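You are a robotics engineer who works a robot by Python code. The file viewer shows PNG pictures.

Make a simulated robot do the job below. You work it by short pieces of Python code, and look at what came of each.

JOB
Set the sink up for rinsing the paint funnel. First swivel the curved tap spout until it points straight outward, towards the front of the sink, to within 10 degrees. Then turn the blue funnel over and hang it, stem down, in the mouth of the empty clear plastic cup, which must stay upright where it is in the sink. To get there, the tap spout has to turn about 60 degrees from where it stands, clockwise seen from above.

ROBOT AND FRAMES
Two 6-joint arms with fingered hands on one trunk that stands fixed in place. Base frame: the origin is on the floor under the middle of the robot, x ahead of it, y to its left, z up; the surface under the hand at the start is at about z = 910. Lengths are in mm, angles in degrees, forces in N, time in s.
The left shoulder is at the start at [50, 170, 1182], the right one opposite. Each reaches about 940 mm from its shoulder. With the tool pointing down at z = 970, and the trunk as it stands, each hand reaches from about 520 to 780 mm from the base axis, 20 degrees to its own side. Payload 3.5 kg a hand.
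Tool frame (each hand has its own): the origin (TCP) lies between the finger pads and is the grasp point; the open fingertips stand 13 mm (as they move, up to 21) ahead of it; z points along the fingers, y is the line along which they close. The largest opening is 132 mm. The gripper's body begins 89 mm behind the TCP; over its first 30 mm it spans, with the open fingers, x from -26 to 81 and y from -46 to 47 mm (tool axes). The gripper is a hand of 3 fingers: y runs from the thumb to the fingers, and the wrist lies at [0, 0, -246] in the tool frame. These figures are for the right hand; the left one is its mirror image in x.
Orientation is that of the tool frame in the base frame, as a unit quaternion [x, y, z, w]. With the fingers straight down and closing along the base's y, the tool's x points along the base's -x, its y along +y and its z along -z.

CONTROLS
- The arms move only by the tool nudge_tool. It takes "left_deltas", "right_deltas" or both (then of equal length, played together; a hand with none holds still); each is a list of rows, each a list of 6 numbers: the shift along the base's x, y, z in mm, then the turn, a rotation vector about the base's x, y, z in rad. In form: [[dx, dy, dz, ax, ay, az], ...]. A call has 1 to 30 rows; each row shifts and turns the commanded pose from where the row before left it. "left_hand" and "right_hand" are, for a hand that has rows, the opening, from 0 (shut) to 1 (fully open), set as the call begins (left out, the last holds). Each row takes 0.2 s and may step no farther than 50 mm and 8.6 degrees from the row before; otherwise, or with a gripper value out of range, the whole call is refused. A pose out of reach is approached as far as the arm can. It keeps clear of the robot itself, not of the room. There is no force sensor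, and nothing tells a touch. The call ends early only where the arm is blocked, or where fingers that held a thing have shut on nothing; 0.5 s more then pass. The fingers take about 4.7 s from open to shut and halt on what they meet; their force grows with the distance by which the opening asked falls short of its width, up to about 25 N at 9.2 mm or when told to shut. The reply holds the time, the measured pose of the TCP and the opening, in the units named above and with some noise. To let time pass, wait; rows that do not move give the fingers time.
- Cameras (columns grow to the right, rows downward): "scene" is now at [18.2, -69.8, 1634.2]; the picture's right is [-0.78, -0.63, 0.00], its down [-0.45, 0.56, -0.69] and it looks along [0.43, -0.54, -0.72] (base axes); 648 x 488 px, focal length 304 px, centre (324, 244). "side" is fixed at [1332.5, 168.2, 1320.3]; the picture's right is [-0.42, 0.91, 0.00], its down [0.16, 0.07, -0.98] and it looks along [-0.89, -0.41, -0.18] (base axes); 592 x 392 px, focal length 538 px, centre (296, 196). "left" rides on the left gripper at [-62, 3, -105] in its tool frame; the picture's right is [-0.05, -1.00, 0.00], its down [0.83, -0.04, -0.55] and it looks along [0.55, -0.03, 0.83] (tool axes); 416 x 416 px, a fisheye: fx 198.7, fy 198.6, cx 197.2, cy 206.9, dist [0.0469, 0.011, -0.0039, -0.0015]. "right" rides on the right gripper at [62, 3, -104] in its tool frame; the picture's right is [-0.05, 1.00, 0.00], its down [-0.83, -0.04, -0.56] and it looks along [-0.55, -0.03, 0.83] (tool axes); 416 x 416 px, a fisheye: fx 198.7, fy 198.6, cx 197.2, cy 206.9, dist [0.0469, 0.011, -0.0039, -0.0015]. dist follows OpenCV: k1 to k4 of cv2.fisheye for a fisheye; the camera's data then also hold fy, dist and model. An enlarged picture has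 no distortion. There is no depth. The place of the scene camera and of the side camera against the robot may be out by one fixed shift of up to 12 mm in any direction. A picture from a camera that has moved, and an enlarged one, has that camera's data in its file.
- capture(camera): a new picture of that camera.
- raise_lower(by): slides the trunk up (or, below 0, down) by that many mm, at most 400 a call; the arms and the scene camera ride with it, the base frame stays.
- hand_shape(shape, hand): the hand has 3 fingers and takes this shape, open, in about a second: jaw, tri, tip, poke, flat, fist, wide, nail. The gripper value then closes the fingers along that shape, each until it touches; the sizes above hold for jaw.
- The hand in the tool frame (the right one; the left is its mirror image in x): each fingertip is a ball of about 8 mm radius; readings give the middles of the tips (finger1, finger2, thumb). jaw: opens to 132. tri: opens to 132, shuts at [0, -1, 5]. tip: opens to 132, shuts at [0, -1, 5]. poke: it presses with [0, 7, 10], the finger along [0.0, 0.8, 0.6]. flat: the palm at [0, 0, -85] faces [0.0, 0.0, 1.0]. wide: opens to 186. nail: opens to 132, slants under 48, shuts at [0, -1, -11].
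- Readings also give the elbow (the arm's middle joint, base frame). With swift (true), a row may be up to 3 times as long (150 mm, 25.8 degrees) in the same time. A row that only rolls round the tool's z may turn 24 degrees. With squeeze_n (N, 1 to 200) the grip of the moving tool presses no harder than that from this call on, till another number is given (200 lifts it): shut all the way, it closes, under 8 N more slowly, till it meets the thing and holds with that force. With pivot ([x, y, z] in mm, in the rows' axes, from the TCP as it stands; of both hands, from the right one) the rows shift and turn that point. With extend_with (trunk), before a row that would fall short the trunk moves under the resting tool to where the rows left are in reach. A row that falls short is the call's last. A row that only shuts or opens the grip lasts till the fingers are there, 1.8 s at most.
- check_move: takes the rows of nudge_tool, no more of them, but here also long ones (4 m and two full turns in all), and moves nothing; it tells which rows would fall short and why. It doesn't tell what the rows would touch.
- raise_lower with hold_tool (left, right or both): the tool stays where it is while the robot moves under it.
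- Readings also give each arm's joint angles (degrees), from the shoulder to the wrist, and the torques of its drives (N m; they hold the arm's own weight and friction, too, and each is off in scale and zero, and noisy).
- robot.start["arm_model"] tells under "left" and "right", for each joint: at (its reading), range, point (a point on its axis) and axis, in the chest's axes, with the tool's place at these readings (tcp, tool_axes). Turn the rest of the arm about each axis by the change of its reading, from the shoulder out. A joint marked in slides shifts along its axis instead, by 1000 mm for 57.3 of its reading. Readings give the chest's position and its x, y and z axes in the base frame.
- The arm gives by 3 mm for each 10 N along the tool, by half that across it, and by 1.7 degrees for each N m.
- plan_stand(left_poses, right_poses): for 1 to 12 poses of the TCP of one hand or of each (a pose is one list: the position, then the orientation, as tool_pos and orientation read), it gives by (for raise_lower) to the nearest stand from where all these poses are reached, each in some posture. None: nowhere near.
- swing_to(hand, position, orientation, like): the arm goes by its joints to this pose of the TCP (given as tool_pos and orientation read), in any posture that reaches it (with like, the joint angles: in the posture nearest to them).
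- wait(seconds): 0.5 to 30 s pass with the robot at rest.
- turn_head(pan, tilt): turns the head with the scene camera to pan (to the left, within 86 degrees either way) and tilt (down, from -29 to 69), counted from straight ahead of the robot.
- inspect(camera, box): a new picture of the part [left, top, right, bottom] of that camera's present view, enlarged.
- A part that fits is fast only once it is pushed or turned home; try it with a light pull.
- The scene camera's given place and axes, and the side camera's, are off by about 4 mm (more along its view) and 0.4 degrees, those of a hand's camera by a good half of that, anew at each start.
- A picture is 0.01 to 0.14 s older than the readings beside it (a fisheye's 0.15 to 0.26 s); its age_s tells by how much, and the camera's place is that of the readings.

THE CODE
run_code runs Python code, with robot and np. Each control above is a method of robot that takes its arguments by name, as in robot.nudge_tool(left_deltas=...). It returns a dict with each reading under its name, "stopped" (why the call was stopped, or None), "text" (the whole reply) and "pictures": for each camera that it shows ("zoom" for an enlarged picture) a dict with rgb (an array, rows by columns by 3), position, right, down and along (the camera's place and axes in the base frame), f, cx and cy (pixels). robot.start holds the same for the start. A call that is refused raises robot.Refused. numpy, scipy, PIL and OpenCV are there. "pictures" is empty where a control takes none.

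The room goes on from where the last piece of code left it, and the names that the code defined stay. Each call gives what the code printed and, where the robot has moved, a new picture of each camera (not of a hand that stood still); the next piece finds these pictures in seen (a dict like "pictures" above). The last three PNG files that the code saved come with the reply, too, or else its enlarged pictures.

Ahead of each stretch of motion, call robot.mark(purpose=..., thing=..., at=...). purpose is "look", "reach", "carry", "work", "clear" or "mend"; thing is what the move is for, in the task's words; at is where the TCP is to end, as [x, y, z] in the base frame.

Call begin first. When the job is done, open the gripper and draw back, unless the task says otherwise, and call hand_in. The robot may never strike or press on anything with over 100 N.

Request:
begin()

```text
The code runs in /workdir/runs/start0.
time_s: 0.0
left_tool_pos: [683.3, 170.5, 1098.2]
left_orientation: [0.0, 1.0, 0.0, -0.001]
left_finger_gap: 131.7
left_shape: jaw
left_fingertips: [[-12.1, 74.5, 5.8], [11.7, 74.3, 5.1], [0.1, -75.0, 4.4]]
left_joint angles: [0.0, 104.5, 0.0, 13.3, 0.0, -104.5, 90.0]
left_joint torques: [-0.37, 14.75, 1.3, 4.94, -0.07, 0.16, 0.08]
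left_elbow: [584.9, 168.9, 1322.3]
right_tool_pos: [683.0, -170.6, 1079.0]
right_orientation: [-0.001, 1.0, 0.0, -0.001]
right_finger_gap: 131.9
right_shape: jaw
right_fingertips: [[12.0, 74.1, 4.7], [-12.2, 74.3, 4.6], [-0.1, -75.0, 4.4]]
right_joint angles: [0.0, 102.9, 0.0, 13.1, 0.0, -102.9, -90.0]
right_joint torques: [-0.61, 12.17, 0.16, 6.27, -0.2, 0.03, 0.02]
right_elbow: [585.6, -170.7, 1303.6]
trunk travel left (down, up): [-667.0, 43.0]
chest position: [2.5, -0.5, 1181.6]
chest axes: [[1.0, 0.0, -0.0012], [0.0, 1.0, 0.0], [0.0012, 0.0, 1.0]]
head pan, tilt: [-51.2, 46.1]
at 0 s; pictures: scene, right, left, side
```

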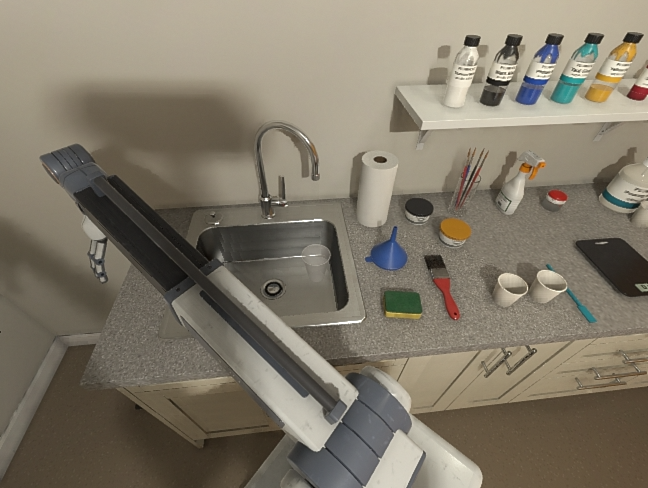

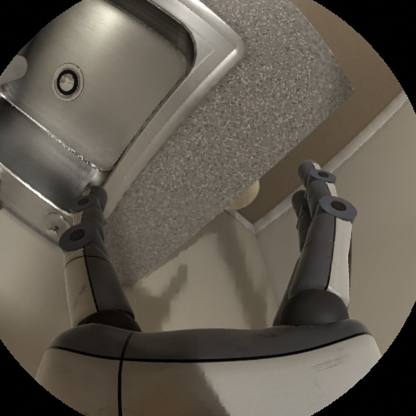

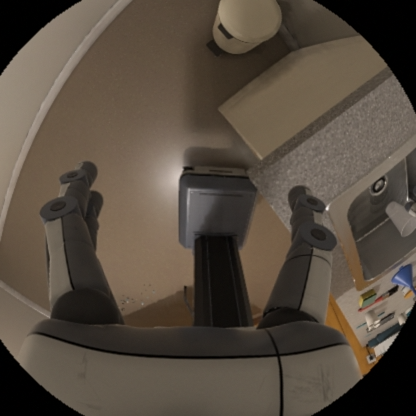

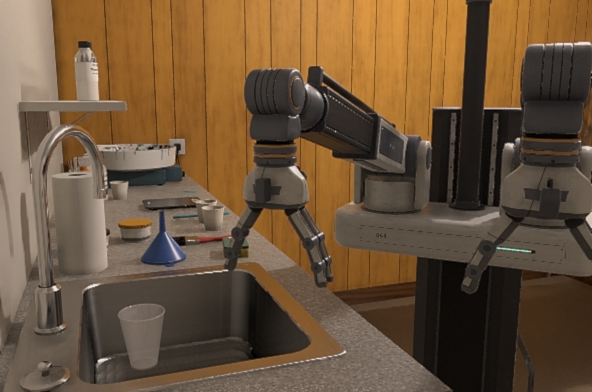

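```python
import json
print(robot.start.keys())
print(json.dumps(robot.start["arm_model"], default=lambda x: np.array(x).tolist()))
for k,p in robot.start["pictures"].items():
    print(k,{a:(np.round(b,4).tolist() if a!='rgb' and not isinstance(b,str) else None) for a,b in p.items()})
from PIL import Image
def insp(cam,box,name):
    r=robot.inspect(camera=cam,box=box)
    p=r["pictures"]["zoom"]
    Image.fromarray(p["rgb"]).save(name+".png")
    print(name,p["rgb"].shape,{a:(np.round(b,4).tolist() if a!='rgb' and not isinstance(b,str) else None) for a,b in p.items()})
    return p
s1=insp("scene",[230,110,350,230],"s1")
s2=insp("scene",[290,210,430,330],"s2")
d1=insp("side",[0,110,200,390],"d1")
```

```text
dict_keys(['stopped', 'text', 'time_s', 'left_tool_pos', 'left_orientation', 'left_finger_gap', 'left_shape', 'left_fingertips', 'left_joint angles', 'left_joint torques', 'left_elbow', 'right_tool_pos', 'right_orientation', 'right_finger_gap', 'right_shape', 'right_fingertips', 'right_joint angles', 'right_joint torques', 'right_elbow', 'trunk travel left (down, up)', 'chest position', 'chest axes', 'head pan, tilt', 'pictures', 'arm_model'])
{"left": {"at": [0.0, 104.51, 0.01, 13.34, 0.0, -104.5, 90.0], "range": [[-107.0, 107.0], [38.0, 138.0], [0.0, 0.0], [0.0, 16.0], [-164.0, 164.0], [-115.0, 115.0], [-172.0, 172.0]], "point": [[48.7, 170.0, -129.2], [48.6, 170.0, 0.8], [338.9, 170.0, 76.3], [583.7, 170.0, 140.0], [583.7, 170.0, 140.0], [680.5, 170.0, 165.1], [680.5, 170.0, 100.1]], "axis": [[-0.0012, 0.0, 1.0], [0.0, -1.0, 0.0], [0.0, 0.0, 0.0], [0.9678, 0.0, 0.2517], [-0.9678, 0.0, -0.2517], [0.0, -1.0, 0.0], [-0.0014, 0.0, 1.0]], "slides": [false, false, false, true, false, false, false], "tcp": [680.8, 170.0, -81.2], "tool_axes": [[-1.0, 0.0, -0.0014], [0.0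, 1.0, 0.0], [0.0014, 0.0, -1.0]]}, "right": {"at": [0.0, 102.91, 0.0, 13.07, 0.0, -102.9, -90.0], "range": [[-107.0, 107.0], [38.0, 138.0], [0.0, 0.0], [0.0, 16.0], [-164.0, 164.0], [-115.0, 115.0], [-172.0, 172.0]], "point": [[48.7, -170.0, -129.2], [48.6, -170.0, 0.8], [340.9, -170.0, 68.2], [582.6, -170.0, 123.9], [582.6, -170.0, 123.9], [680.1, -170.0, 146.4], [680.2, -170.0, 81.4]], "axis": [[0.0012, 0.0, -1.0], [0.0, -1.0, 0.0], [0.0, 0.0, 0.0], [0.9745, 0.0, 0.2246], [0.9745, 0.0, 0.2246], [0.0, -1.0, 0.0001], [0.0014, -0.0001, -1.0]], "slides": [false, false, false, true, false, false, false], "tcp": [680.4, -170.0, -100.0], "tool_axes": [[-1.0, 0.0001, -0.0014], [0.0001, 1.0, -0.0001], [0.0014, -0.0001, -1.0]]}}
scene {'position': [18.2, -69.8, 1634.2], 'right': [-0.7789, -0.6271, 0.0009], 'down': [-0.4528, 0.5614, -0.6927], 'along': [0.4339, -0.54, -0.7212], 'f': 303.6, 'cx': 324.0, 'cy': 244.0, 'age_s': 0.083, 'rgb': None}
right {'position': [620.5, -166.1, 1183.6], 'right': [0.051, 0.9987, 0.0012], 'down': [0.8311, -0.0431, 0.5545], 'along': [0.5538, -0.0273, -0.8322], 'f': 198.7, 'cx': 197.2, 'cy': 206.9, 'fy': 198.6, 'dist': [0.0469, 0.011, -0.0039, -0.0015], 'model': None, 'age_s': 0.169, 'rgb': None}
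left {'position': [747.5, 173.2, 1201.4], 'right': [0.0526, -0.9987, -0.0002], 'down': [-0.8292, -0.0438, 0.5571], 'along': [-0.5564, -0.0291, -0.8304], 'f': 198.7, 'cx': 197.2, 'cy': 206.9, 'fy': 198.6, 'dist': [0.0469, 0.011, -0.0039, -0.0015], 'model': None, 'age_s': 0.198, 'rgb': None}
side {'position': [1332.5, 168.2, 1320.3], 'right': [-0.4172, 0.9088, 0.0], 'down': [0.1619, 0.0743, -0.984], 'along': [-0.8943, -0.4105, -0.1781], 'f': 538.5, 'cx': 296.0, 'cy': 196.0, 'age_s': 0.073, 'rgb': None}
s1 (488, 648, 3) {'position': [18.2, -69.8, 1634.2], 'right': [-0.7789, -0.6271, 0.0009], 'down': [-0.4528, 0.5614, -0.6927], 'along': [0.4339, -0.54, -0.7212], 'f': 1234.8, 'cx': 462.3, 'cy': 544.9, 'age_s': 0.083, 'rgb': None}
s2 (488, 648, 3) {'position': [18.2, -69.8, 1634.2], 'right': [-0.7789, -0.6271, 0.0009], 'down': [-0.4528, 0.5614, -0.6927], 'along': [0.4339, -0.54, -0.7212], 'f': 1234.8, 'cx': 177.6, 'cy': 138.3, 'age_s': 0.083, 'rgb': None}
d1 (392, 592, 3) {'position': [1332.5, 168.2, 1320.3], 'right': [-0.4172, 0.9088, 0.0], 'down': [0.1619, 0.0743, -0.984], 'along': [-0.8943, -0.4105, -0.1781], 'f': 753.9, 'cx': 414.4, 'cy': 120.4, 'age_s': 0.073, 'rgb': None}
at 0 s; pictures: s1.png, s2.png, d1.png
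```

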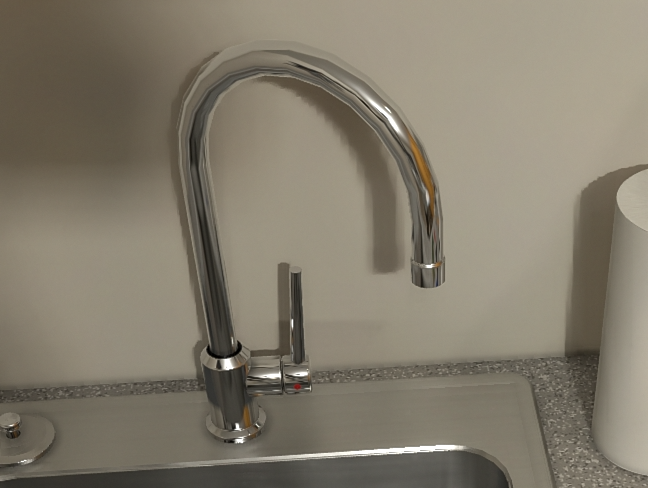

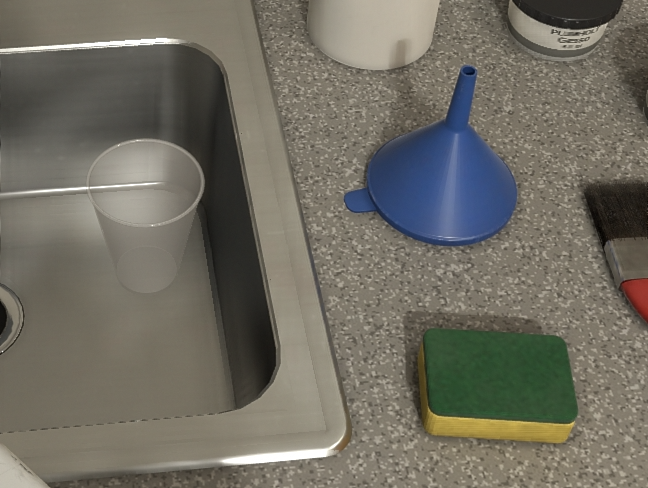

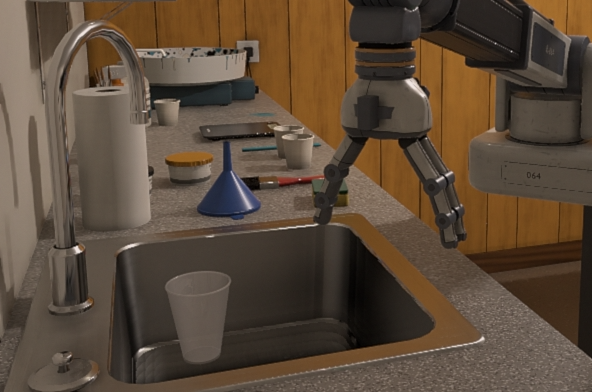

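```python
d2=insp("side",[125,200,205,275],"d2")
d3=insp("side",[100,295,190,380],"d3")
d4=insp("side",[15,115,135,215],"d4")
```

```text
d2 (392, 592, 3) {'position': [1332.5, 168.2, 1320.3], 'right': [-0.4172, 0.9088, 0.0], 'down': [0.1619, 0.0743, -0.984], 'along': [-0.8943, -0.4105, -0.1781], 'f': 2814.6, 'cx': 980.7, 'cy': -20.9, 'age_s': 0.073, 'rgb': None}
d3 (392, 592, 3) {'position': [1332.5, 168.2, 1320.3], 'right': [-0.4172, 0.9088, 0.0], 'down': [0.1619, 0.0743, -0.984], 'along': [-0.8943, -0.4105, -0.1781], 'f': 2483.5, 'cx': 992.4, 'cy': -456.6, 'age_s': 0.073, 'rgb': None}
d4 (392, 592, 3) {'position': [1332.5, 168.2, 1320.3], 'right': [-0.4172, 0.9088, 0.0], 'down': [0.1619, 0.0743, -0.984], 'along': [-0.8943, -0.4105, -0.1781], 'f': 2110.9, 'cx': 1160.3, 'cy': 317.5, 'age_s': 0.073, 'rgb': None}
at 0 s; pictures: d2.png, d3.png, d4.png
```

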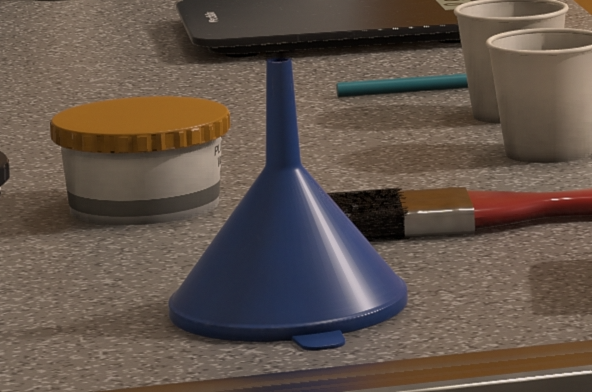

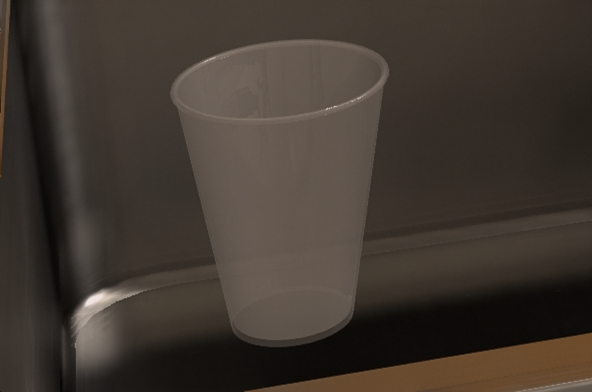

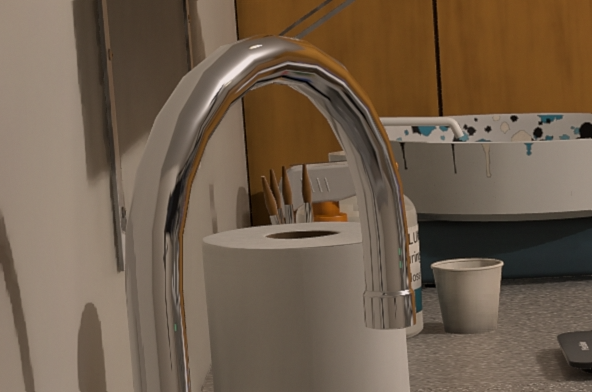

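```python
s3=insp("scene",[355,218,420,278],"s3")
s4=insp("scene",[290,235,345,290],"s4")
d5=insp("side",[15,260,100,350],"d5")
```

```text
s3 (488, 648, 3) {'position': [18.2, -69.8, 1634.2], 'right': [-0.7789, -0.6271, 0.0009], 'down': [-0.4528, 0.5614, -0.6927], 'along': [0.4339, -0.54, -0.7212], 'f': 2469.6, 'cx': -192.5, 'cy': 211.5, 'age_s': 0.083, 'rgb': None}
s4 (488, 648, 3) {'position': [18.2, -69.8, 1634.2], 'right': [-0.7789, -0.6271, 0.0009], 'down': [-0.4528, 0.5614, -0.6927], 'along': [0.4339, -0.54, -0.7212], 'f': 2694.1, 'cx': 381.7, 'cy': 79.9, 'age_s': 0.083, 'rgb': None}
d5 (392, 592, 3) {'position': [1332.5, 168.2, 1320.3], 'right': [-0.4172, 0.9088, 0.0], 'down': [0.1619, 0.0743, -0.984], 'along': [-0.8943, -0.4105, -0.1781], 'f': 2345.5, 'cx': 1289.2, 'cy': -278.8, 'age_s': 0.073, 'rgb': None}
at 0 s; pictures: s3.png, s4.png, d5.png
```

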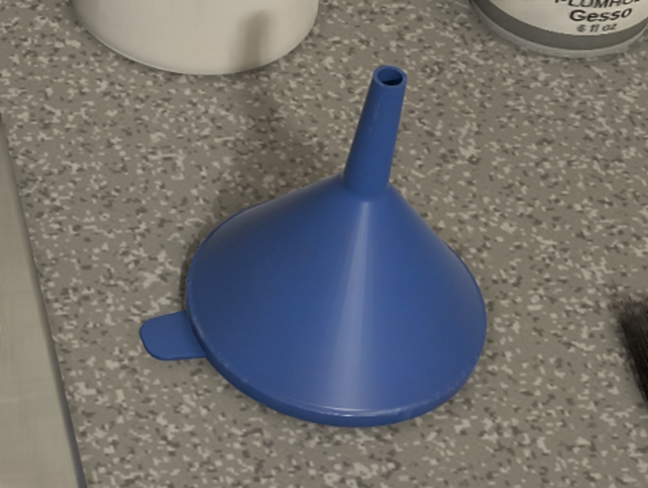

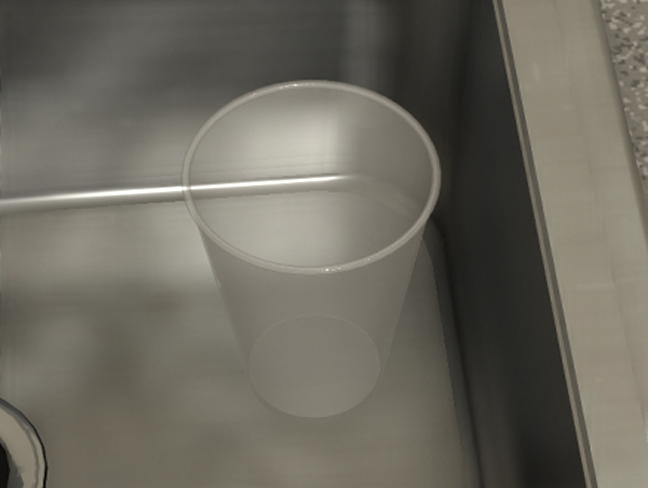

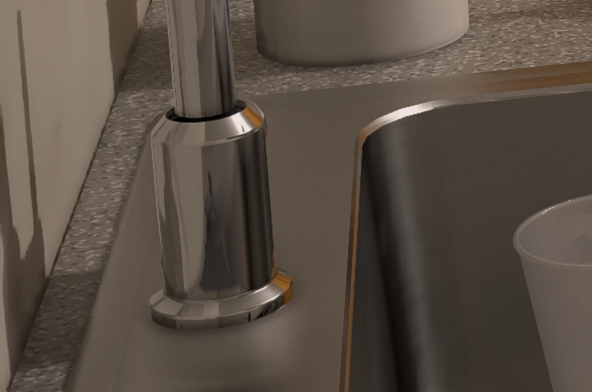

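```python
np.set_printoptions(precision=1,suppress=True)
def ray(p,u,v):
    d=np.array(p['along'])+np.array(p['right'])*(u-p['cx'])/p['f']+np.array(p['down'])*(v-p['cy'])/p.get('fy',p['f'])
    return np.array(p['position'],float),d/np.linalg.norm(d)
def tri(*obs):
    A=np.zeros((3,3));b=np.zeros(3);rs=[]
    for p,u,v in obs:
        o,d=ray(p,u,v);M=np.eye(3)-np.outer(d,d);A+=M;b+=M@o;rs.append((o,M))
    x=np.linalg.solve(A,b)
    return x,[round(float(np.linalg.norm(M@(x-o))),1) for o,M in rs]
def onz(p,u,v,z):
    o,d=ray(p,u,v);return o+d*(z-o[2])/d[2]
def proj(p,X):
    X=np.asarray(X,float)-np.array(p['position'])
    z=X@np.array(p['along'])
    return np.stack([p['cx']+p['f']*(X@np.array(p['right']))/z,p['cy']+p.get('fy',p['f'])*(X@np.array(p['down']))/z],-1)
print('funnel tip',tri((s3,390,76),(d2,279,58)))
print('funnel neck',tri((s3,366,184),(d2,284,166)))
print('funnel rim c',tri((s3,337,310),(d2,288,300)))
print('tab end',tri((s3,143,338),(d2,323,346)))
print('cup rim',tri((s4,311,177),(d3,280,82)))
print('cup bot',tri((s4,314,365),(d3,293,315)))
print('outlet',tri((s1,428,281),(d4,390,324)))
print('tap top collar',tri((s1,224,350),(d5,206,110)))
print('tap base',tri((s1,236,424),(d5,222,300)))
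print('apex',tri((s1,278,56),(d4,270,58)))
S=robot.start['pictures']['scene'];D=robot.start['pictures']['side']
for n,uv in dict(sink_br=(341,200),sink_fr=(365,321),sink_bl=(196,208),sink_f2=(293,327),cf1=(81,386),cf2=(640,326),towel=(372,218),sponge=(403,305)).items():
    print(n,onz(S,*uv,910))
```

```text
funnel tip (array([ 258.8, -698.4, 1038.4]), [1.2, 1.2])
funnel neck (array([ 258.4, -698.5,  984.3]), [1.4, 1.4])
funnel rim c (array([ 258.3, -698.8,  915.6]), [2.5, 2.5])
tab end (array([ 309.1, -639.1,  915. ]), [1.9, 1.9])
cup rim (array([ 472. , -592. ,  863.7]), [2.2, 2.2])
cup bot (array([ 472.4, -591.3,  746.7]), [2.1, 2.1])
outlet (array([ 515.3, -648.4, 1119.7]), [1.3, 1.3])
tap top collar (array([ 699.6, -597.7,  999.5]), [1.3, 1.3])
tap base (array([ 699.8, -597.3,  918.6]), [1.7, 1.7])
apex (array([ 613.5, -615.3, 1266.8]), [2.4, 2.4])
sink_br [ 550.1 -835.7  910. ]
sink_fr [ 190.9 -459.3  910. ]
sink_bl [ 942.3 -457.3  910. ]
sink_f2 [ 328.1 -326.3  910. ]
cf1 [603.7  85.7 910. ]
cf2 [-380.2 -900.7  910. ]
towel [ 400.7 -821.9  910. ]
sponge [ 136.3 -566.9  910. ]
at 0 s; pictures: none, as the robot has not moved
```

```python
from scipy.spatial.transform import Rotation as Rot
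from PIL import ImageDraw
def pose(r,h):
    return np.array(r[h+'_tool_pos'],float),Rot.from_quat(r[h+'_orientation']).as_matrix()
def tips(r,h):
    p,R=pose(r,h);return np.array([p+R@np.array(t) for t in r[h+'_fingertips']])
def overlay(p,name,pts=(),curves=(),balls=(),scale=1):
    im=Image.fromarray(p['rgb']);im=im.resize((im.width*scale,im.height*scale),Image.LANCZOS);dr=ImageDraw.Draw(im)
    for X in pts:
        u,v=proj(p,X)*scale;dr.line([u-4,v,u+4,v],fill=(255,0,0));dr.line([u,v-4,u,v+4],fill=(255,0,0))
    for C in curves:
        uv=proj(p,C)*scale;dr.line([tuple(x) for x in uv],fill=(0,255,0))
    for X,r in balls:
        u,v=proj(p,X)*scale;z=(np.array(X)-p['position'])@np.array(p['along']);q=r*p['f']/z*scale
        dr.ellipse([u-q,v-q,u+q,v+q],outline=(255,255,0))
    im.save(name+'.png')
r0=robot.start
h1=insp("side",[205,185,350,295],"h1")
h2=insp("scene",[65,225,135,290],"h2")
h3=insp("side",[445,215,535,300],"h3")
B=[(t,8) for t in tips(r0,'right')]+[(t,8) for t in tips(r0,'left')]
overlay(h1,'h1',balls=B,scale=2);overlay(h2,'h2',balls=B[:3],scale=2);overlay(h3,'h3',balls=B,scale=2)
```

```text
h1 (392, 592, 3) {'position': [1332.5, 168.2, 1320.3], 'right': [-0.4172, 0.9088, 0.0], 'down': [0.1619, 0.0743, -0.984], 'along': [-0.8943, -0.4105, -0.1781], 'f': 1919.0, 'cx': 361.9, 'cy': 39.2, 'age_s': 0.073, 'rgb': None}
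h2 (488, 648, 3) {'position': [18.2, -69.8, 1634.2], 'right': [-0.7789, -0.6271, 0.0009], 'down': [-0.4528, 0.5614, -0.6927], 'along': [0.4339, -0.54, -0.7212], 'f': 2279.6, 'cx': 2005.7, 'cy': 142.6, 'age_s': 0.083, 'rgb': None}
h3 (392, 592, 3) {'position': [1332.5, 168.2, 1320.3], 'right': [-0.4172, 0.9088, 0.0], 'down': [0.1619, 0.0743, -0.984], 'along': [-0.8943, -0.4105, -0.1781], 'f': 2483.5, 'cx': -598.7, 'cy': -87.6, 'age_s': 0.073, 'rgb': None}
at 0 s; pictures: h1.png, h2.png, h3.png
```

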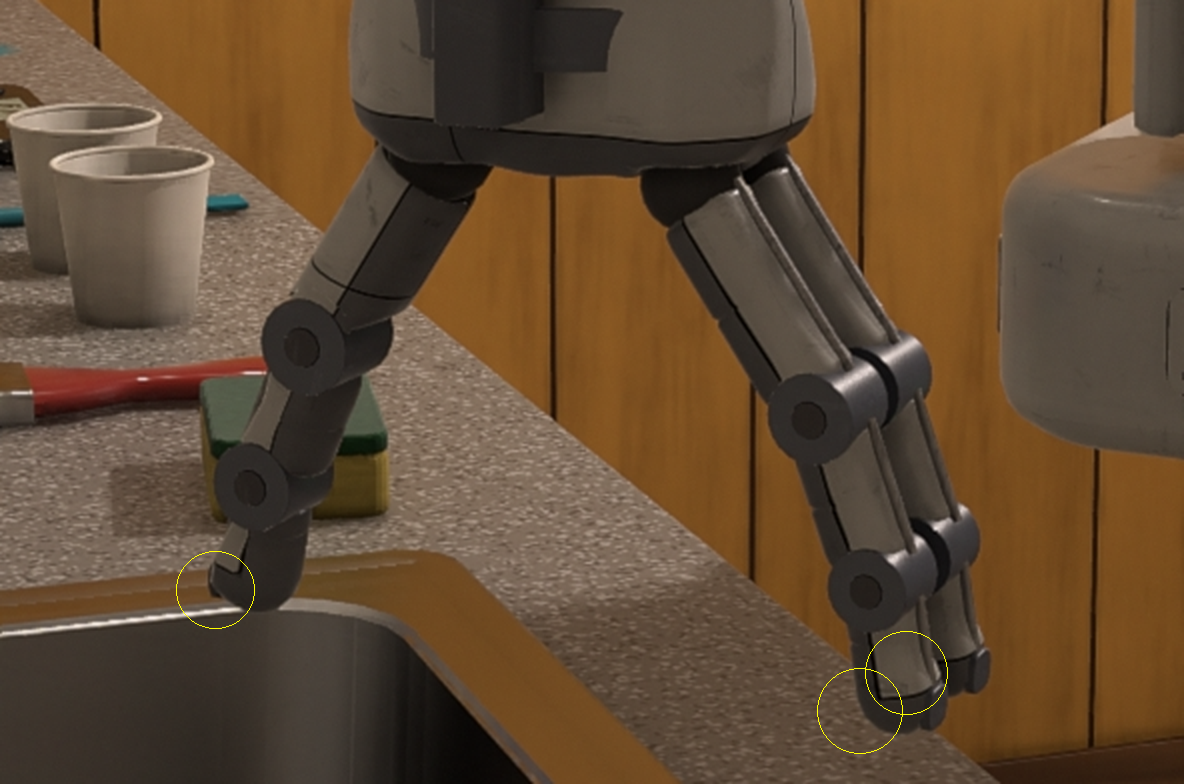

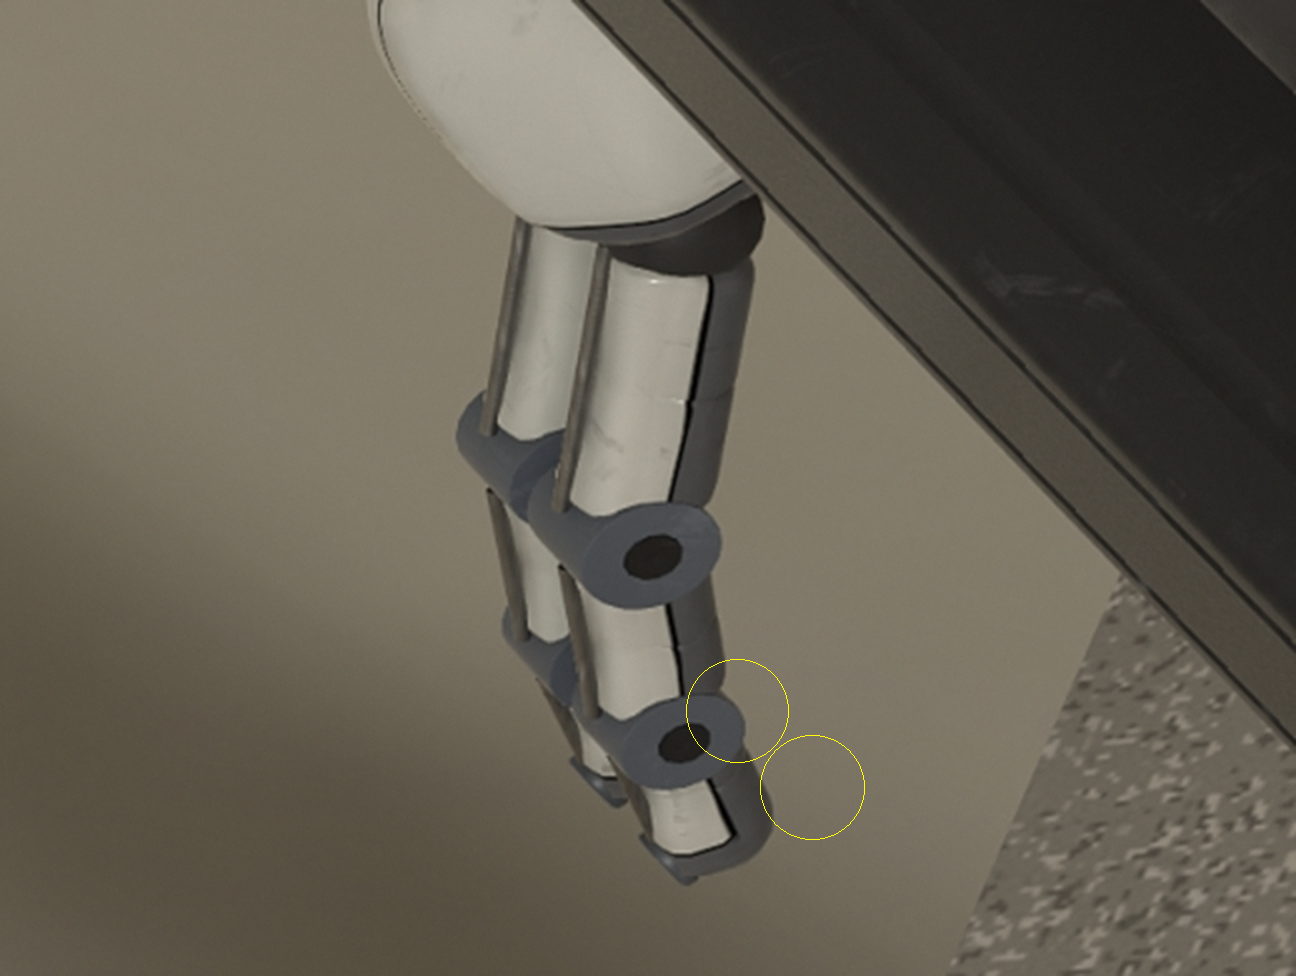

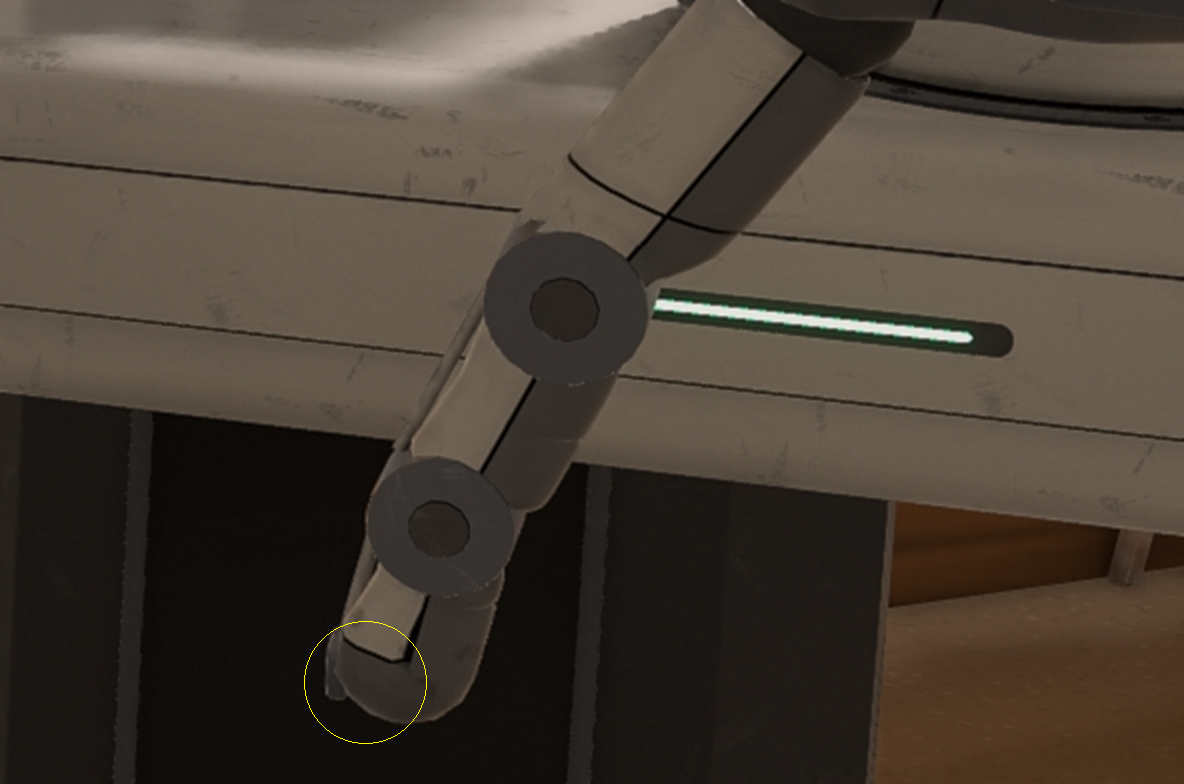

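```python
print(tri((h2,715/2,820/2),(h1,946/2,652/2)),tips(r0,'right')[0])
g1=insp("right",[0,40,100,125],"g1")
g2=insp("left",[355,170,416,250],"g2")
g3=insp("left",[355,250,416,315],"g3")
```

```text
(array([ 671.5,  -86. , 1079.5]), [2.1, 2.1]) [ 670.8  -96.5 1074.3]
g1 (416, 416, 3) {'position': [620.5, -166.1, 1183.6], 'right': [0.051, 0.9987, 0.0012], 'down': [0.8311, -0.0431, 0.5545], 'along': [0.5538, -0.0273, -0.8322], 'f': 248.1, 'cx': 531.8, 'cy': 531.8, 'age_s': 0.169, 'rgb': None}
g2 (416, 416, 3) {'position': [747.5, 173.2, 1201.4], 'right': [0.0526, -0.9987, -0.0002], 'down': [-0.8292, -0.0438, 0.5571], 'along': [-0.5564, -0.0291, -0.8304], 'f': 533.0, 'cx': -517.5, 'cy': 194.0, 'age_s': 0.198, 'rgb': None}
g3 (416, 416, 3) {'position': [747.5, 173.2, 1201.4], 'right': [0.0526, -0.9987, -0.0002], 'down': [-0.8292, -0.0438, 0.5571], 'along': [-0.5564, -0.0291, -0.8304], 'f': 221.9, 'cx': -60.1, 'cy': -60.1, 'age_s': 0.198, 'rgb': None}
at 0 s; pictures: g1.png, g2.png, g3.png
```

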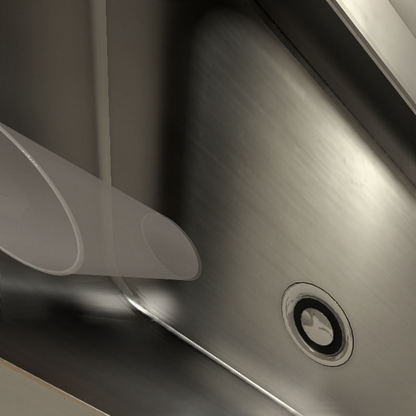

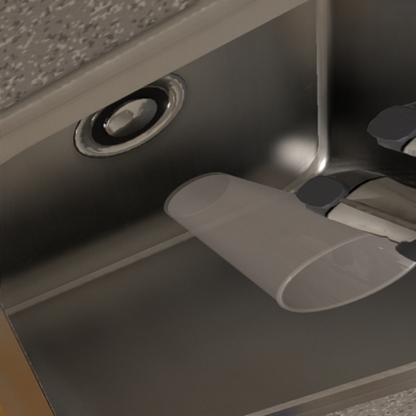

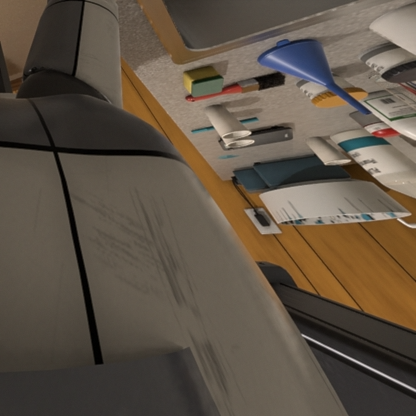

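```python
s5=insp("scene",[240,260,310,320],"s5")
s6=insp("scene",[180,190,250,245],"s6")
g4=insp("right",[20,185,100,255],"g4")
```

```text
s5 (488, 648, 3) {'position': [18.2, -69.8, 1634.2], 'right': [-0.7789, -0.6271, 0.0009], 'down': [-0.4528, 0.5614, -0.6927], 'along': [0.4339, -0.54, -0.7212], 'f': 2469.6, 'cx': 722.5, 'cy': -130.1, 'age_s': 0.083, 'rgb': None}
s6 (488, 648, 3) {'position': [18.2, -69.8, 1634.2], 'right': [-0.7789, -0.6271, 0.0009], 'down': [-0.4528, 0.5614, -0.6927], 'along': [0.4339, -0.54, -0.7212], 'f': 2694.1, 'cx': 1291.1, 'cy': 479.1, 'age_s': 0.083, 'rgb': None}
g4 (416, 416, 3) {'position': [620.5, -166.1, 1183.6], 'right': [0.051, 0.9987, 0.0012], 'down': [0.8311, -0.0431, 0.5545], 'along': [0.5538, -0.0273, -0.8322], 'f': 631.3, 'cx': 748.0, 'cy': 151.7, 'age_s': 0.169, 'rgb': None}
at 0 s; pictures: s5.png, s6.png, g4.png
```

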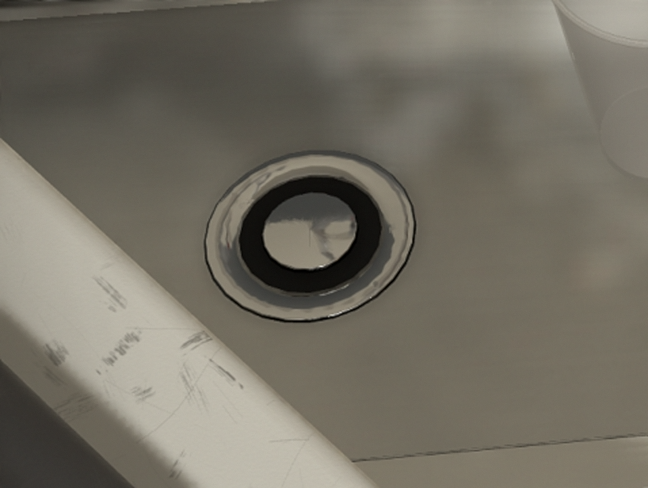

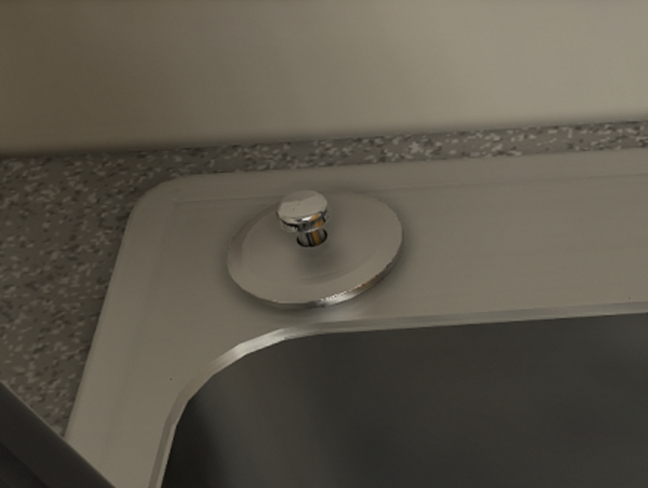

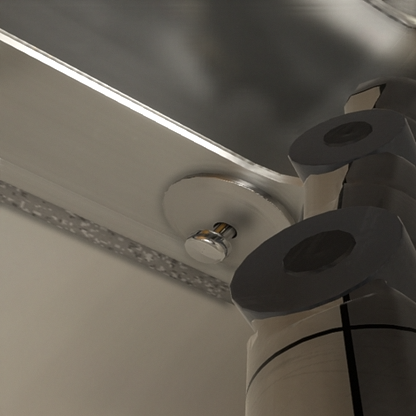

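```python
d6=insp("side",[10,335,90,392],"d6")
g5=insp("right",[55,130,365,290],"g5")
g6=insp("left",[35,130,345,290],"g6")
overlay(g5,'g5',balls=B[:3],scale=3);overlay(g6,'g6',balls=B[3:],scale=3)
```

```text
d6 (392, 592, 3) {'position': [1332.5, 168.2, 1320.3], 'right': [-0.4172, 0.9088, 0.0], 'down': [0.1619, 0.0743, -0.984], 'along': [-0.8943, -0.4105, -0.1781], 'f': 3703.4, 'cx': 1987.8, 'cy': -955.9, 'age_s': 0.073, 'rgb': None}
g5 (416, 416, 3) {'position': [620.5, -166.1, 1183.6], 'right': [0.051, 0.9987, 0.0012], 'down': [0.8311, -0.0431, 0.5545], 'along': [0.5538, -0.0273, -0.8322], 'f': 204.9, 'cx': 182.7, 'cy': 203.0, 'age_s': 0.169, 'rgb': None}
g6 (416, 416, 3) {'position': [747.5, 173.2, 1201.4], 'right': [0.0526, -0.9987, -0.0002], 'down': [-0.8292, -0.0438, 0.5571], 'along': [-0.5564, -0.0291, -0.8304], 'f': 205.8, 'cx': 222.0, 'cy': 203.0, 'age_s': 0.198, 'rgb': None}
at 0 s; pictures: d6.png, g5.png, g6.png
```

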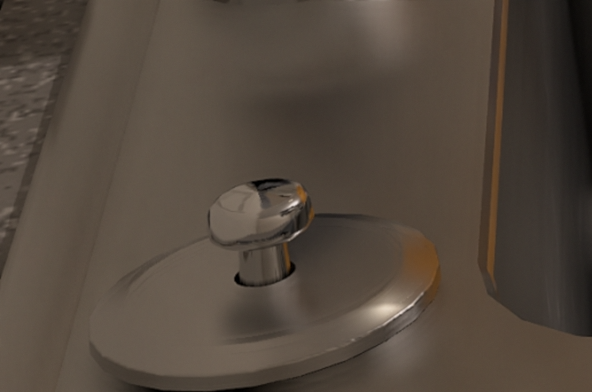

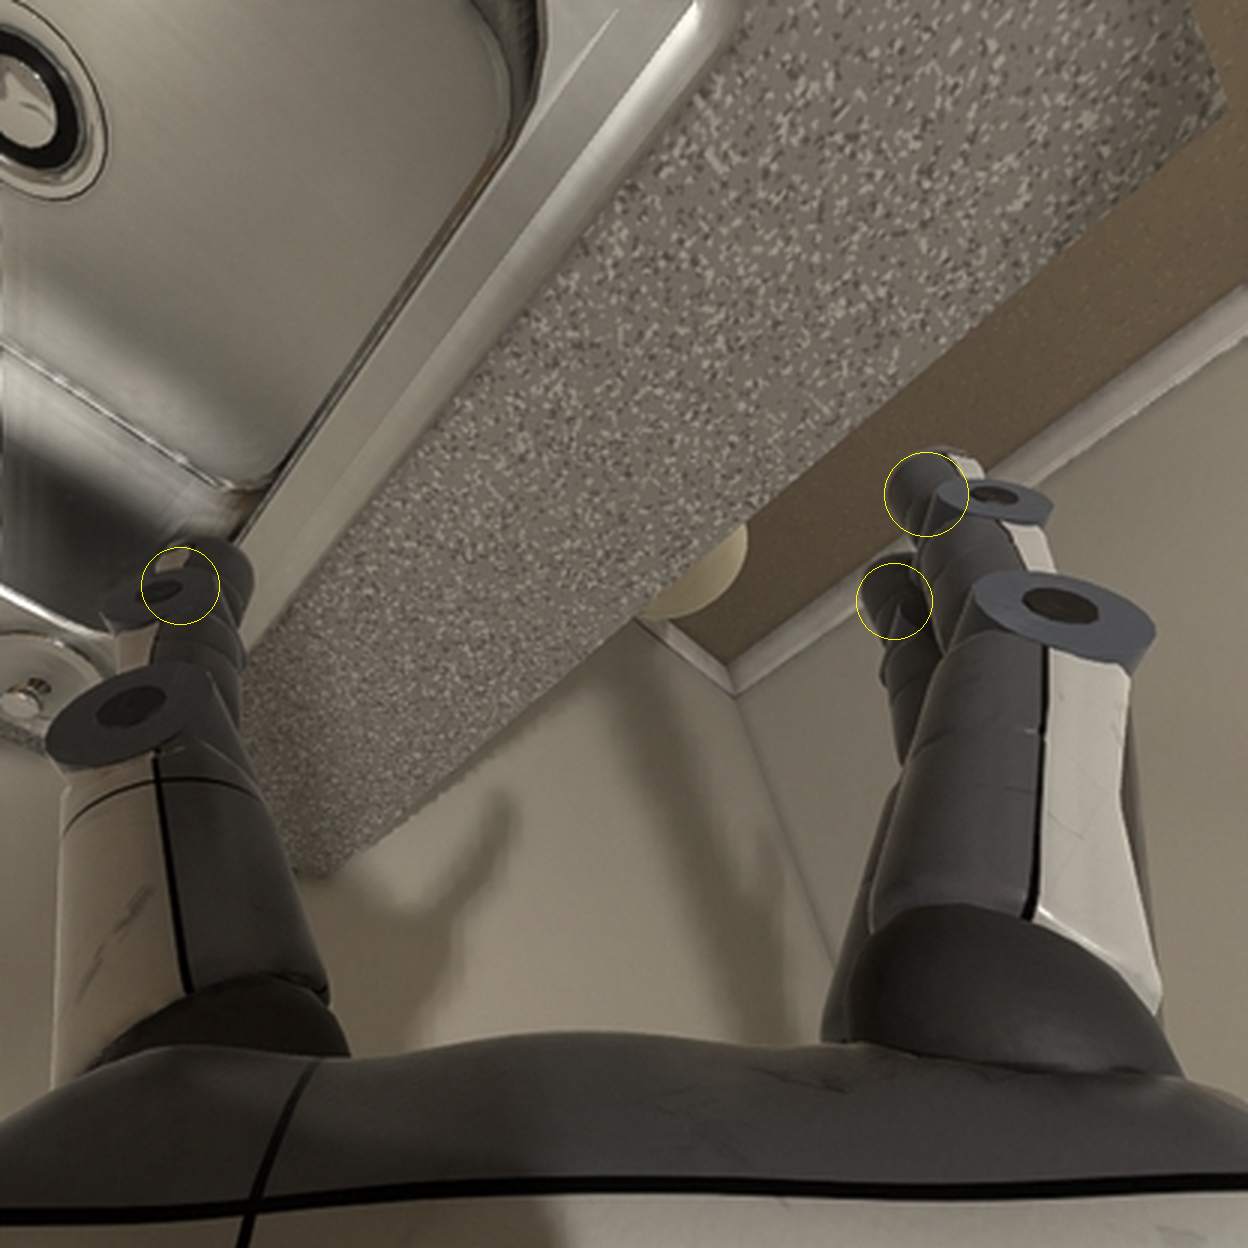

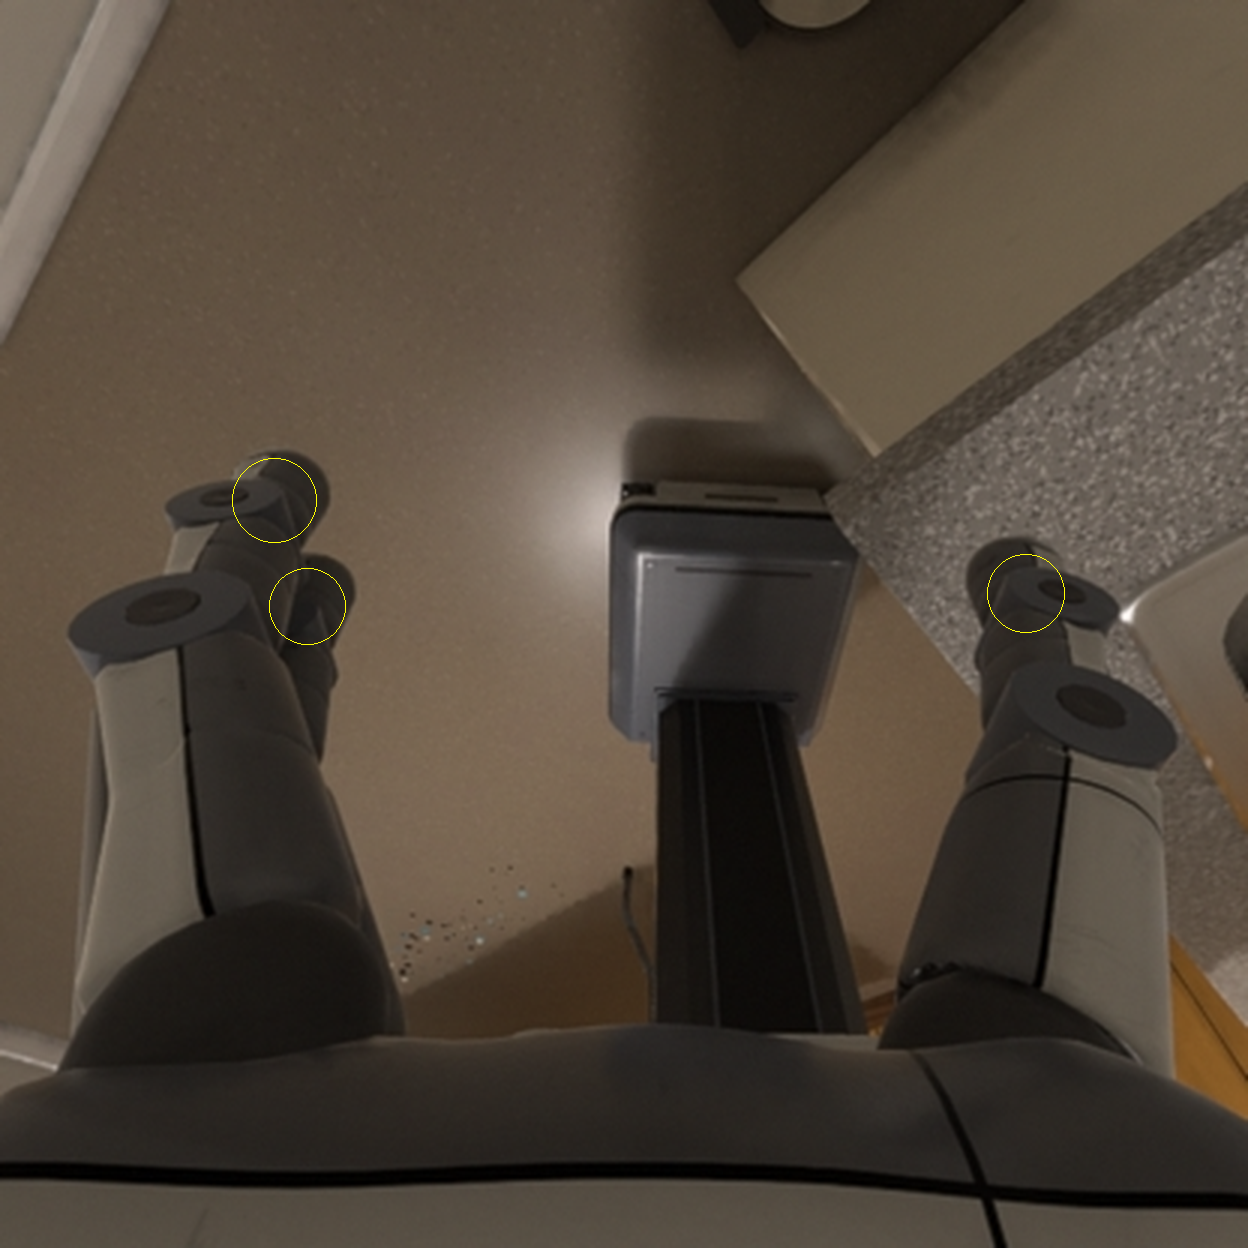

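```python
from scipy.optimize import least_squares
for p in (s1,s2,s3,s4,s5,s6,h2,S): p['cam']='scene'
for p in (d1,d2,d3,d4,d5,d6,h1,h3,D): p['cam']='side'
for p in (g1,g4,g5): p['cam']='right'
for p in (g2,g3,g6): p['cam']='left'
CAMS=['scene','side','right','left']
def corr(p,c=None):
    c=CAL if c is None else c
    i=CAMS.index(p['cam']);dp=c[3+6*i:6+6*i];dr=c[6+6*i:9+6*i]
    R=np.stack([p['right'],p['down'],p['along']],1)
    pos=np.array(p['position'])+R@dp+(c[:3] if i<2 else 0)
    R2=R@Rot.from_rotvec(np.radians(dr)).as_matrix()
    q=dict(p);q.update(position=pos,right=R2[:,0],down=R2[:,1],along=R2[:,2]);return q
W={ 'ftip':[(s3,390,76,.5),(d2,279,58,.5),(g3,365,111,5)],
 'fneck':[(s3,366,184,1),(d2,284,166,1)],
 'cuprim':[(s4,311,175,.8),(d3,280,81,.8)],
 'cupbot':[(s4,314,365,1),(d3,293,314,1),(g1,170,243,2),(g2,197,197,2.5)],
 'outlet':[(s1,428,281,1.5),(d4,390,324,1)],
 'collar':[(s1,224,350,1.5),(d5,206,110,1)],
 'drain':[(s5,310,231,.7),(g1,317,326,1.5),(g2,132,117,2)],
 'plug':[(s6,303,205,.7),(d6,259,204,.7),(g4,206,250,.7)],
}
# hand pins: name -> list of (pic,u,v,sigma,reading,hand,sign of x)
H={'tm':[(g5,130/3,706/3,.5,r0,'right',1),(h1,151,173,.6,r0,'right',-1),(g6,1091/3,705/3,.5,r0,'left',-1),(h3,282,154.5,.6,r0,'left',-1)],
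   'td':[(g5,160/3,590/3,.5,r0,'right',1),(h1,125,244,.6,r0,'right',-1),(g6,1062/3,591/3,.5,r0,'left',-1),(h3,219,264.5,.6,r0,'left',-1)],
   'fm':[(g5,1061/3,604/3,.5,r0,'right',1),(h2,326.5,278,.6,r0,'right',1),(h1,405,210,.6,r0,'right',-1),(g6,54,607/3,.5,r0,'left',-1)],
   'fd':[(g5,995/3,165,.5,r0,'right',1),(h2,342,371,.6,r0,'right',1),(h1,433,296,.6,r0,'right',-1),(g6,75,497/3,.5,r0,'left',-1)]}
tr=tips(r0,'right');tl=tips(r0,'left')
K=[(h1,262/2,571/2,1,tr[2]),(h1,901/2,689/2,1,tr[1]),(h3,413/2,661/2,1,tl[2]),(h2,720/2,820/2,1.2,tr[0]),
   (g5,210/3,578/3,1,tr[2]),(g5,935/3,490/3,1,tr[0]),(g6,1012/3,578/3,1,tl[2]),(g6,282/3,492/3,1,tl[0])]
def perp(p,u,v,X):
    o,d=ray(p,u,v);w=X-o;e=w-d*(w@d)
    a=np.cross(d,p['down']);a/=np.linalg.norm(a);b=np.cross(d,a)
    return np.array([e@a,e@b])
def BA():
    global CAL,WP,HP
    wn=list(W);hn=list(H)
    x0=np.concatenate([np.zeros(27)]+[tri(*[o[:3] for o in W[n]])[0] for n in wn]+[np.array([10,-60 if n[0]=='t' else 60,-30.]) for n in hn])
    def f(x):
        c=x[:27];res=[c[:3]/6]
        for i in range(4):
            k=1 if i<2 else .55
            res+= [c[3+6*i:6+6*i]/(np.array([2.5,2.5,4])*k),c[6+6*i:9+6*i]/(.28*k)]
        for j,n in enumerate(wn):
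            X=x[27+3*j:30+3*j]
            for p,u,v,s in W[n]: res.append(perp(corr(p,c),u,v,X)/s)
        for j,n in enumerate(hn):
            X=x[27+3*len(wn)+3*j:][:3]
            for p,u,v,s,r,h,sg in H[n]:
                P,R=pose(r,h);res.append(perp(corr(p,c),u,v,P+R@(X*[sg,1,1]))/s)
        for p,u,v,s,X in K: res.append(perp(corr(p,c),u,v,X)/s)
        return np.concatenate(res)
    so=least_squares(f,x0,loss='soft_l1',f_scale=2);x=so.x;CAL=x[:27]
    sd=np.sqrt(np.diag(np.linalg.inv(so.jac.T@so.jac)))
    WP={n:x[27+3*j:30+3*j] for j,n in enumerate(wn)};HP={n:x[27+3*len(wn)+3*j:][:3] for j,n in enumerate(hn)}
    print('cost',so.cost,len(so.fun),'max',np.abs(so.fun).max());print('shift',CAL[:3]);print(np.round(CAL[3:].reshape(4,6),2).tolist())
    for j,n in enumerate(wn):print(n,WP[n],sd[27+3*j:30+3*j])
    print(HP)
BA()
```

```text
cost 20.78292040341217 117 max 2.5568637990892986
shift [ 5.3 -7.6 -3.5]
[[2.16, -0.05, 3.52, 0.06, 0.19, -0.25], [0.0, 0.07, -6.78, 0.04, 0.05, -0.21], [-3.52, 1.39, -3.75, -0.06, -0.12, 0.08], [0.27, 2.9, -4.32, -0.03, 0.17, -0.01]]
ftip [ 261.6 -709.5 1034.5] [2.1 2.9 1.8]
fneck [ 260.9 -709.8  980.1] [2.3 3.1 2.1]
cuprim [ 474.2 -604.2  858.1] [1.6 2.3 1.8]
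cupbot [ 473.6 -603.6  740.1] [1.6 2.4 2.2]
outlet [ 518.6 -660.3 1115.3] [2.  2.4 1.5]
collar [ 703.1 -610.7  993. ] [1.6 2.2 1.4]
drain [ 557.2 -464.8  741.1] [1.4 1.9 2.6]
plug [ 834.4 -471.9  935.7] [0.9 1.4 1.1]
{'tm': array([ 10.8, -57.4, -47.6]), 'td': array([  9.7, -70.9, -16. ]), 'fm': array([ 20.9,  59. , -48.4]), 'fd': array([ 20.2,  70.5, -16.4])}
at 0 s; pictures: none, as the robot has not moved
```

```python
def circ(c,r,ax=(0,0,1),n=72):
    ax=np.array(ax,float);ax/=np.linalg.norm(ax);a=np.cross(ax,[1,.1,.05]);a/=np.linalg.norm(a);b=np.cross(ax,a)
    t=np.linspace(0,2*np.pi,n+1)[:,None];return np.array(c)+r*(np.cos(t)*a+np.sin(t)*b)
FX=np.array([261.2,-709.7]);CUP=np.array([474.0,-604.0]);TAP=np.array([703.1,-610.5])
fc=[circ([*FX,910],57),circ([*FX,915.5],57),circ([*FX,980],8.3),circ([*FX,1034.5],5.8)]
cc=[circ([*CUP,858],47.5),circ([*CUP,740],26.5)]
overlay(corr(s3),'o1',curves=fc,scale=2);overlay(corr(d2),'o2',curves=fc,scale=2);overlay(corr(s4),'o3',curves=cc,scale=2)
Sc=corr(S);Dc=corr(D);s2c=corr(s2);s1c=corr(s1);s6c=corr(s6)
def head(a,b):return np.degrees(np.arctan2(b[1]-a[1],b[0]-a[0]))
a,b=onz(s2c,252,5,912),onz(s2c,349,425,912);print('right outer edge',a,b,head(a,b))
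a,b=onz(s2c,226,75,912),onz(s2c,277,360,912);print('right inner edge',a,b,head(a,b))
a,b=onz(s6c,330,333,912),onz(s2c,170,44,912);print('back inner',a,b,head(a,b))
a,b=onz(s2c,5,434,912),onz(s2c,225,412,912);print('front inner',a,b,head(a,b))
a,b=onz(Sc,81,384,910),onz(Sc,640,323,910);print('front',a,b,head(a,b))
print('towel top',tri((Sc,380,159),(corr(d4),303,235)))
print('sponge',[onz(s2c,u,v,940) for u,v in [(423,329),(565,336),(578,421),(428,413)]])
print('lever top',onz(s1c,296,269,1070))
print('shelf corner',tri((Sc,421,121),(Dc,126,101)))
print('paper cups',tri((Sc,512,283),(Dc,213,206)),onz(Sc,551,280,985))
print('brush',onz(Sc,433,255,915),onz(Sc,457,319,915),'jar',onz(Sc,455,229,955))
print(head(TAP,WP['outlet']),np.linalg.norm(TAP-WP['outlet'][:2]))
```

```text
right outer edge [ 505.2 -791.9  912. ] [ 200.6 -487.5  912. ] 135.0239657355023
right inner edge [ 467.6 -704.   912. ] [ 267.  -498.8  912. ] 134.34369999662744
back inner [ 790.8 -445.4  912. ] [ 529.1 -704.4  912. ] -135.29782231741606
front inner [ 371.6 -339.9  912. ] [ 270.  -443.8  912. ] -134.38559364250983
front [603.6  68.5 910. ] [-375.7 -924.6  910. ] -134.59808417991084
towel top (array([ 409.1, -836.5, 1139.5]), [1.3, 1.3])
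sponge [array([ 195.5, -564.8,  940. ]), array([ 118.5, -620.2,  940. ]), array([  82.3, -565.9,  940. ]), array([ 159.3, -510.7,  940. ])]
lever top [ 652.6 -655.  1070. ]
shelf corner (array([ 289.8, -782.8, 1311.3]), [0.0, 0.0])
paper cups (array([ -63.5, -768.9,  983.9]), [0.5, 0.5]) [-141.2 -843.1  985. ]
brush [ 153.7 -798.2  915. ] [   5.9 -626.1  915. ] jar [ 140.1 -909.1  955. ]
-164.8835986185594 191.0883784912515
at 0 s; pictures: o1.png, o2.png, o3.png
```

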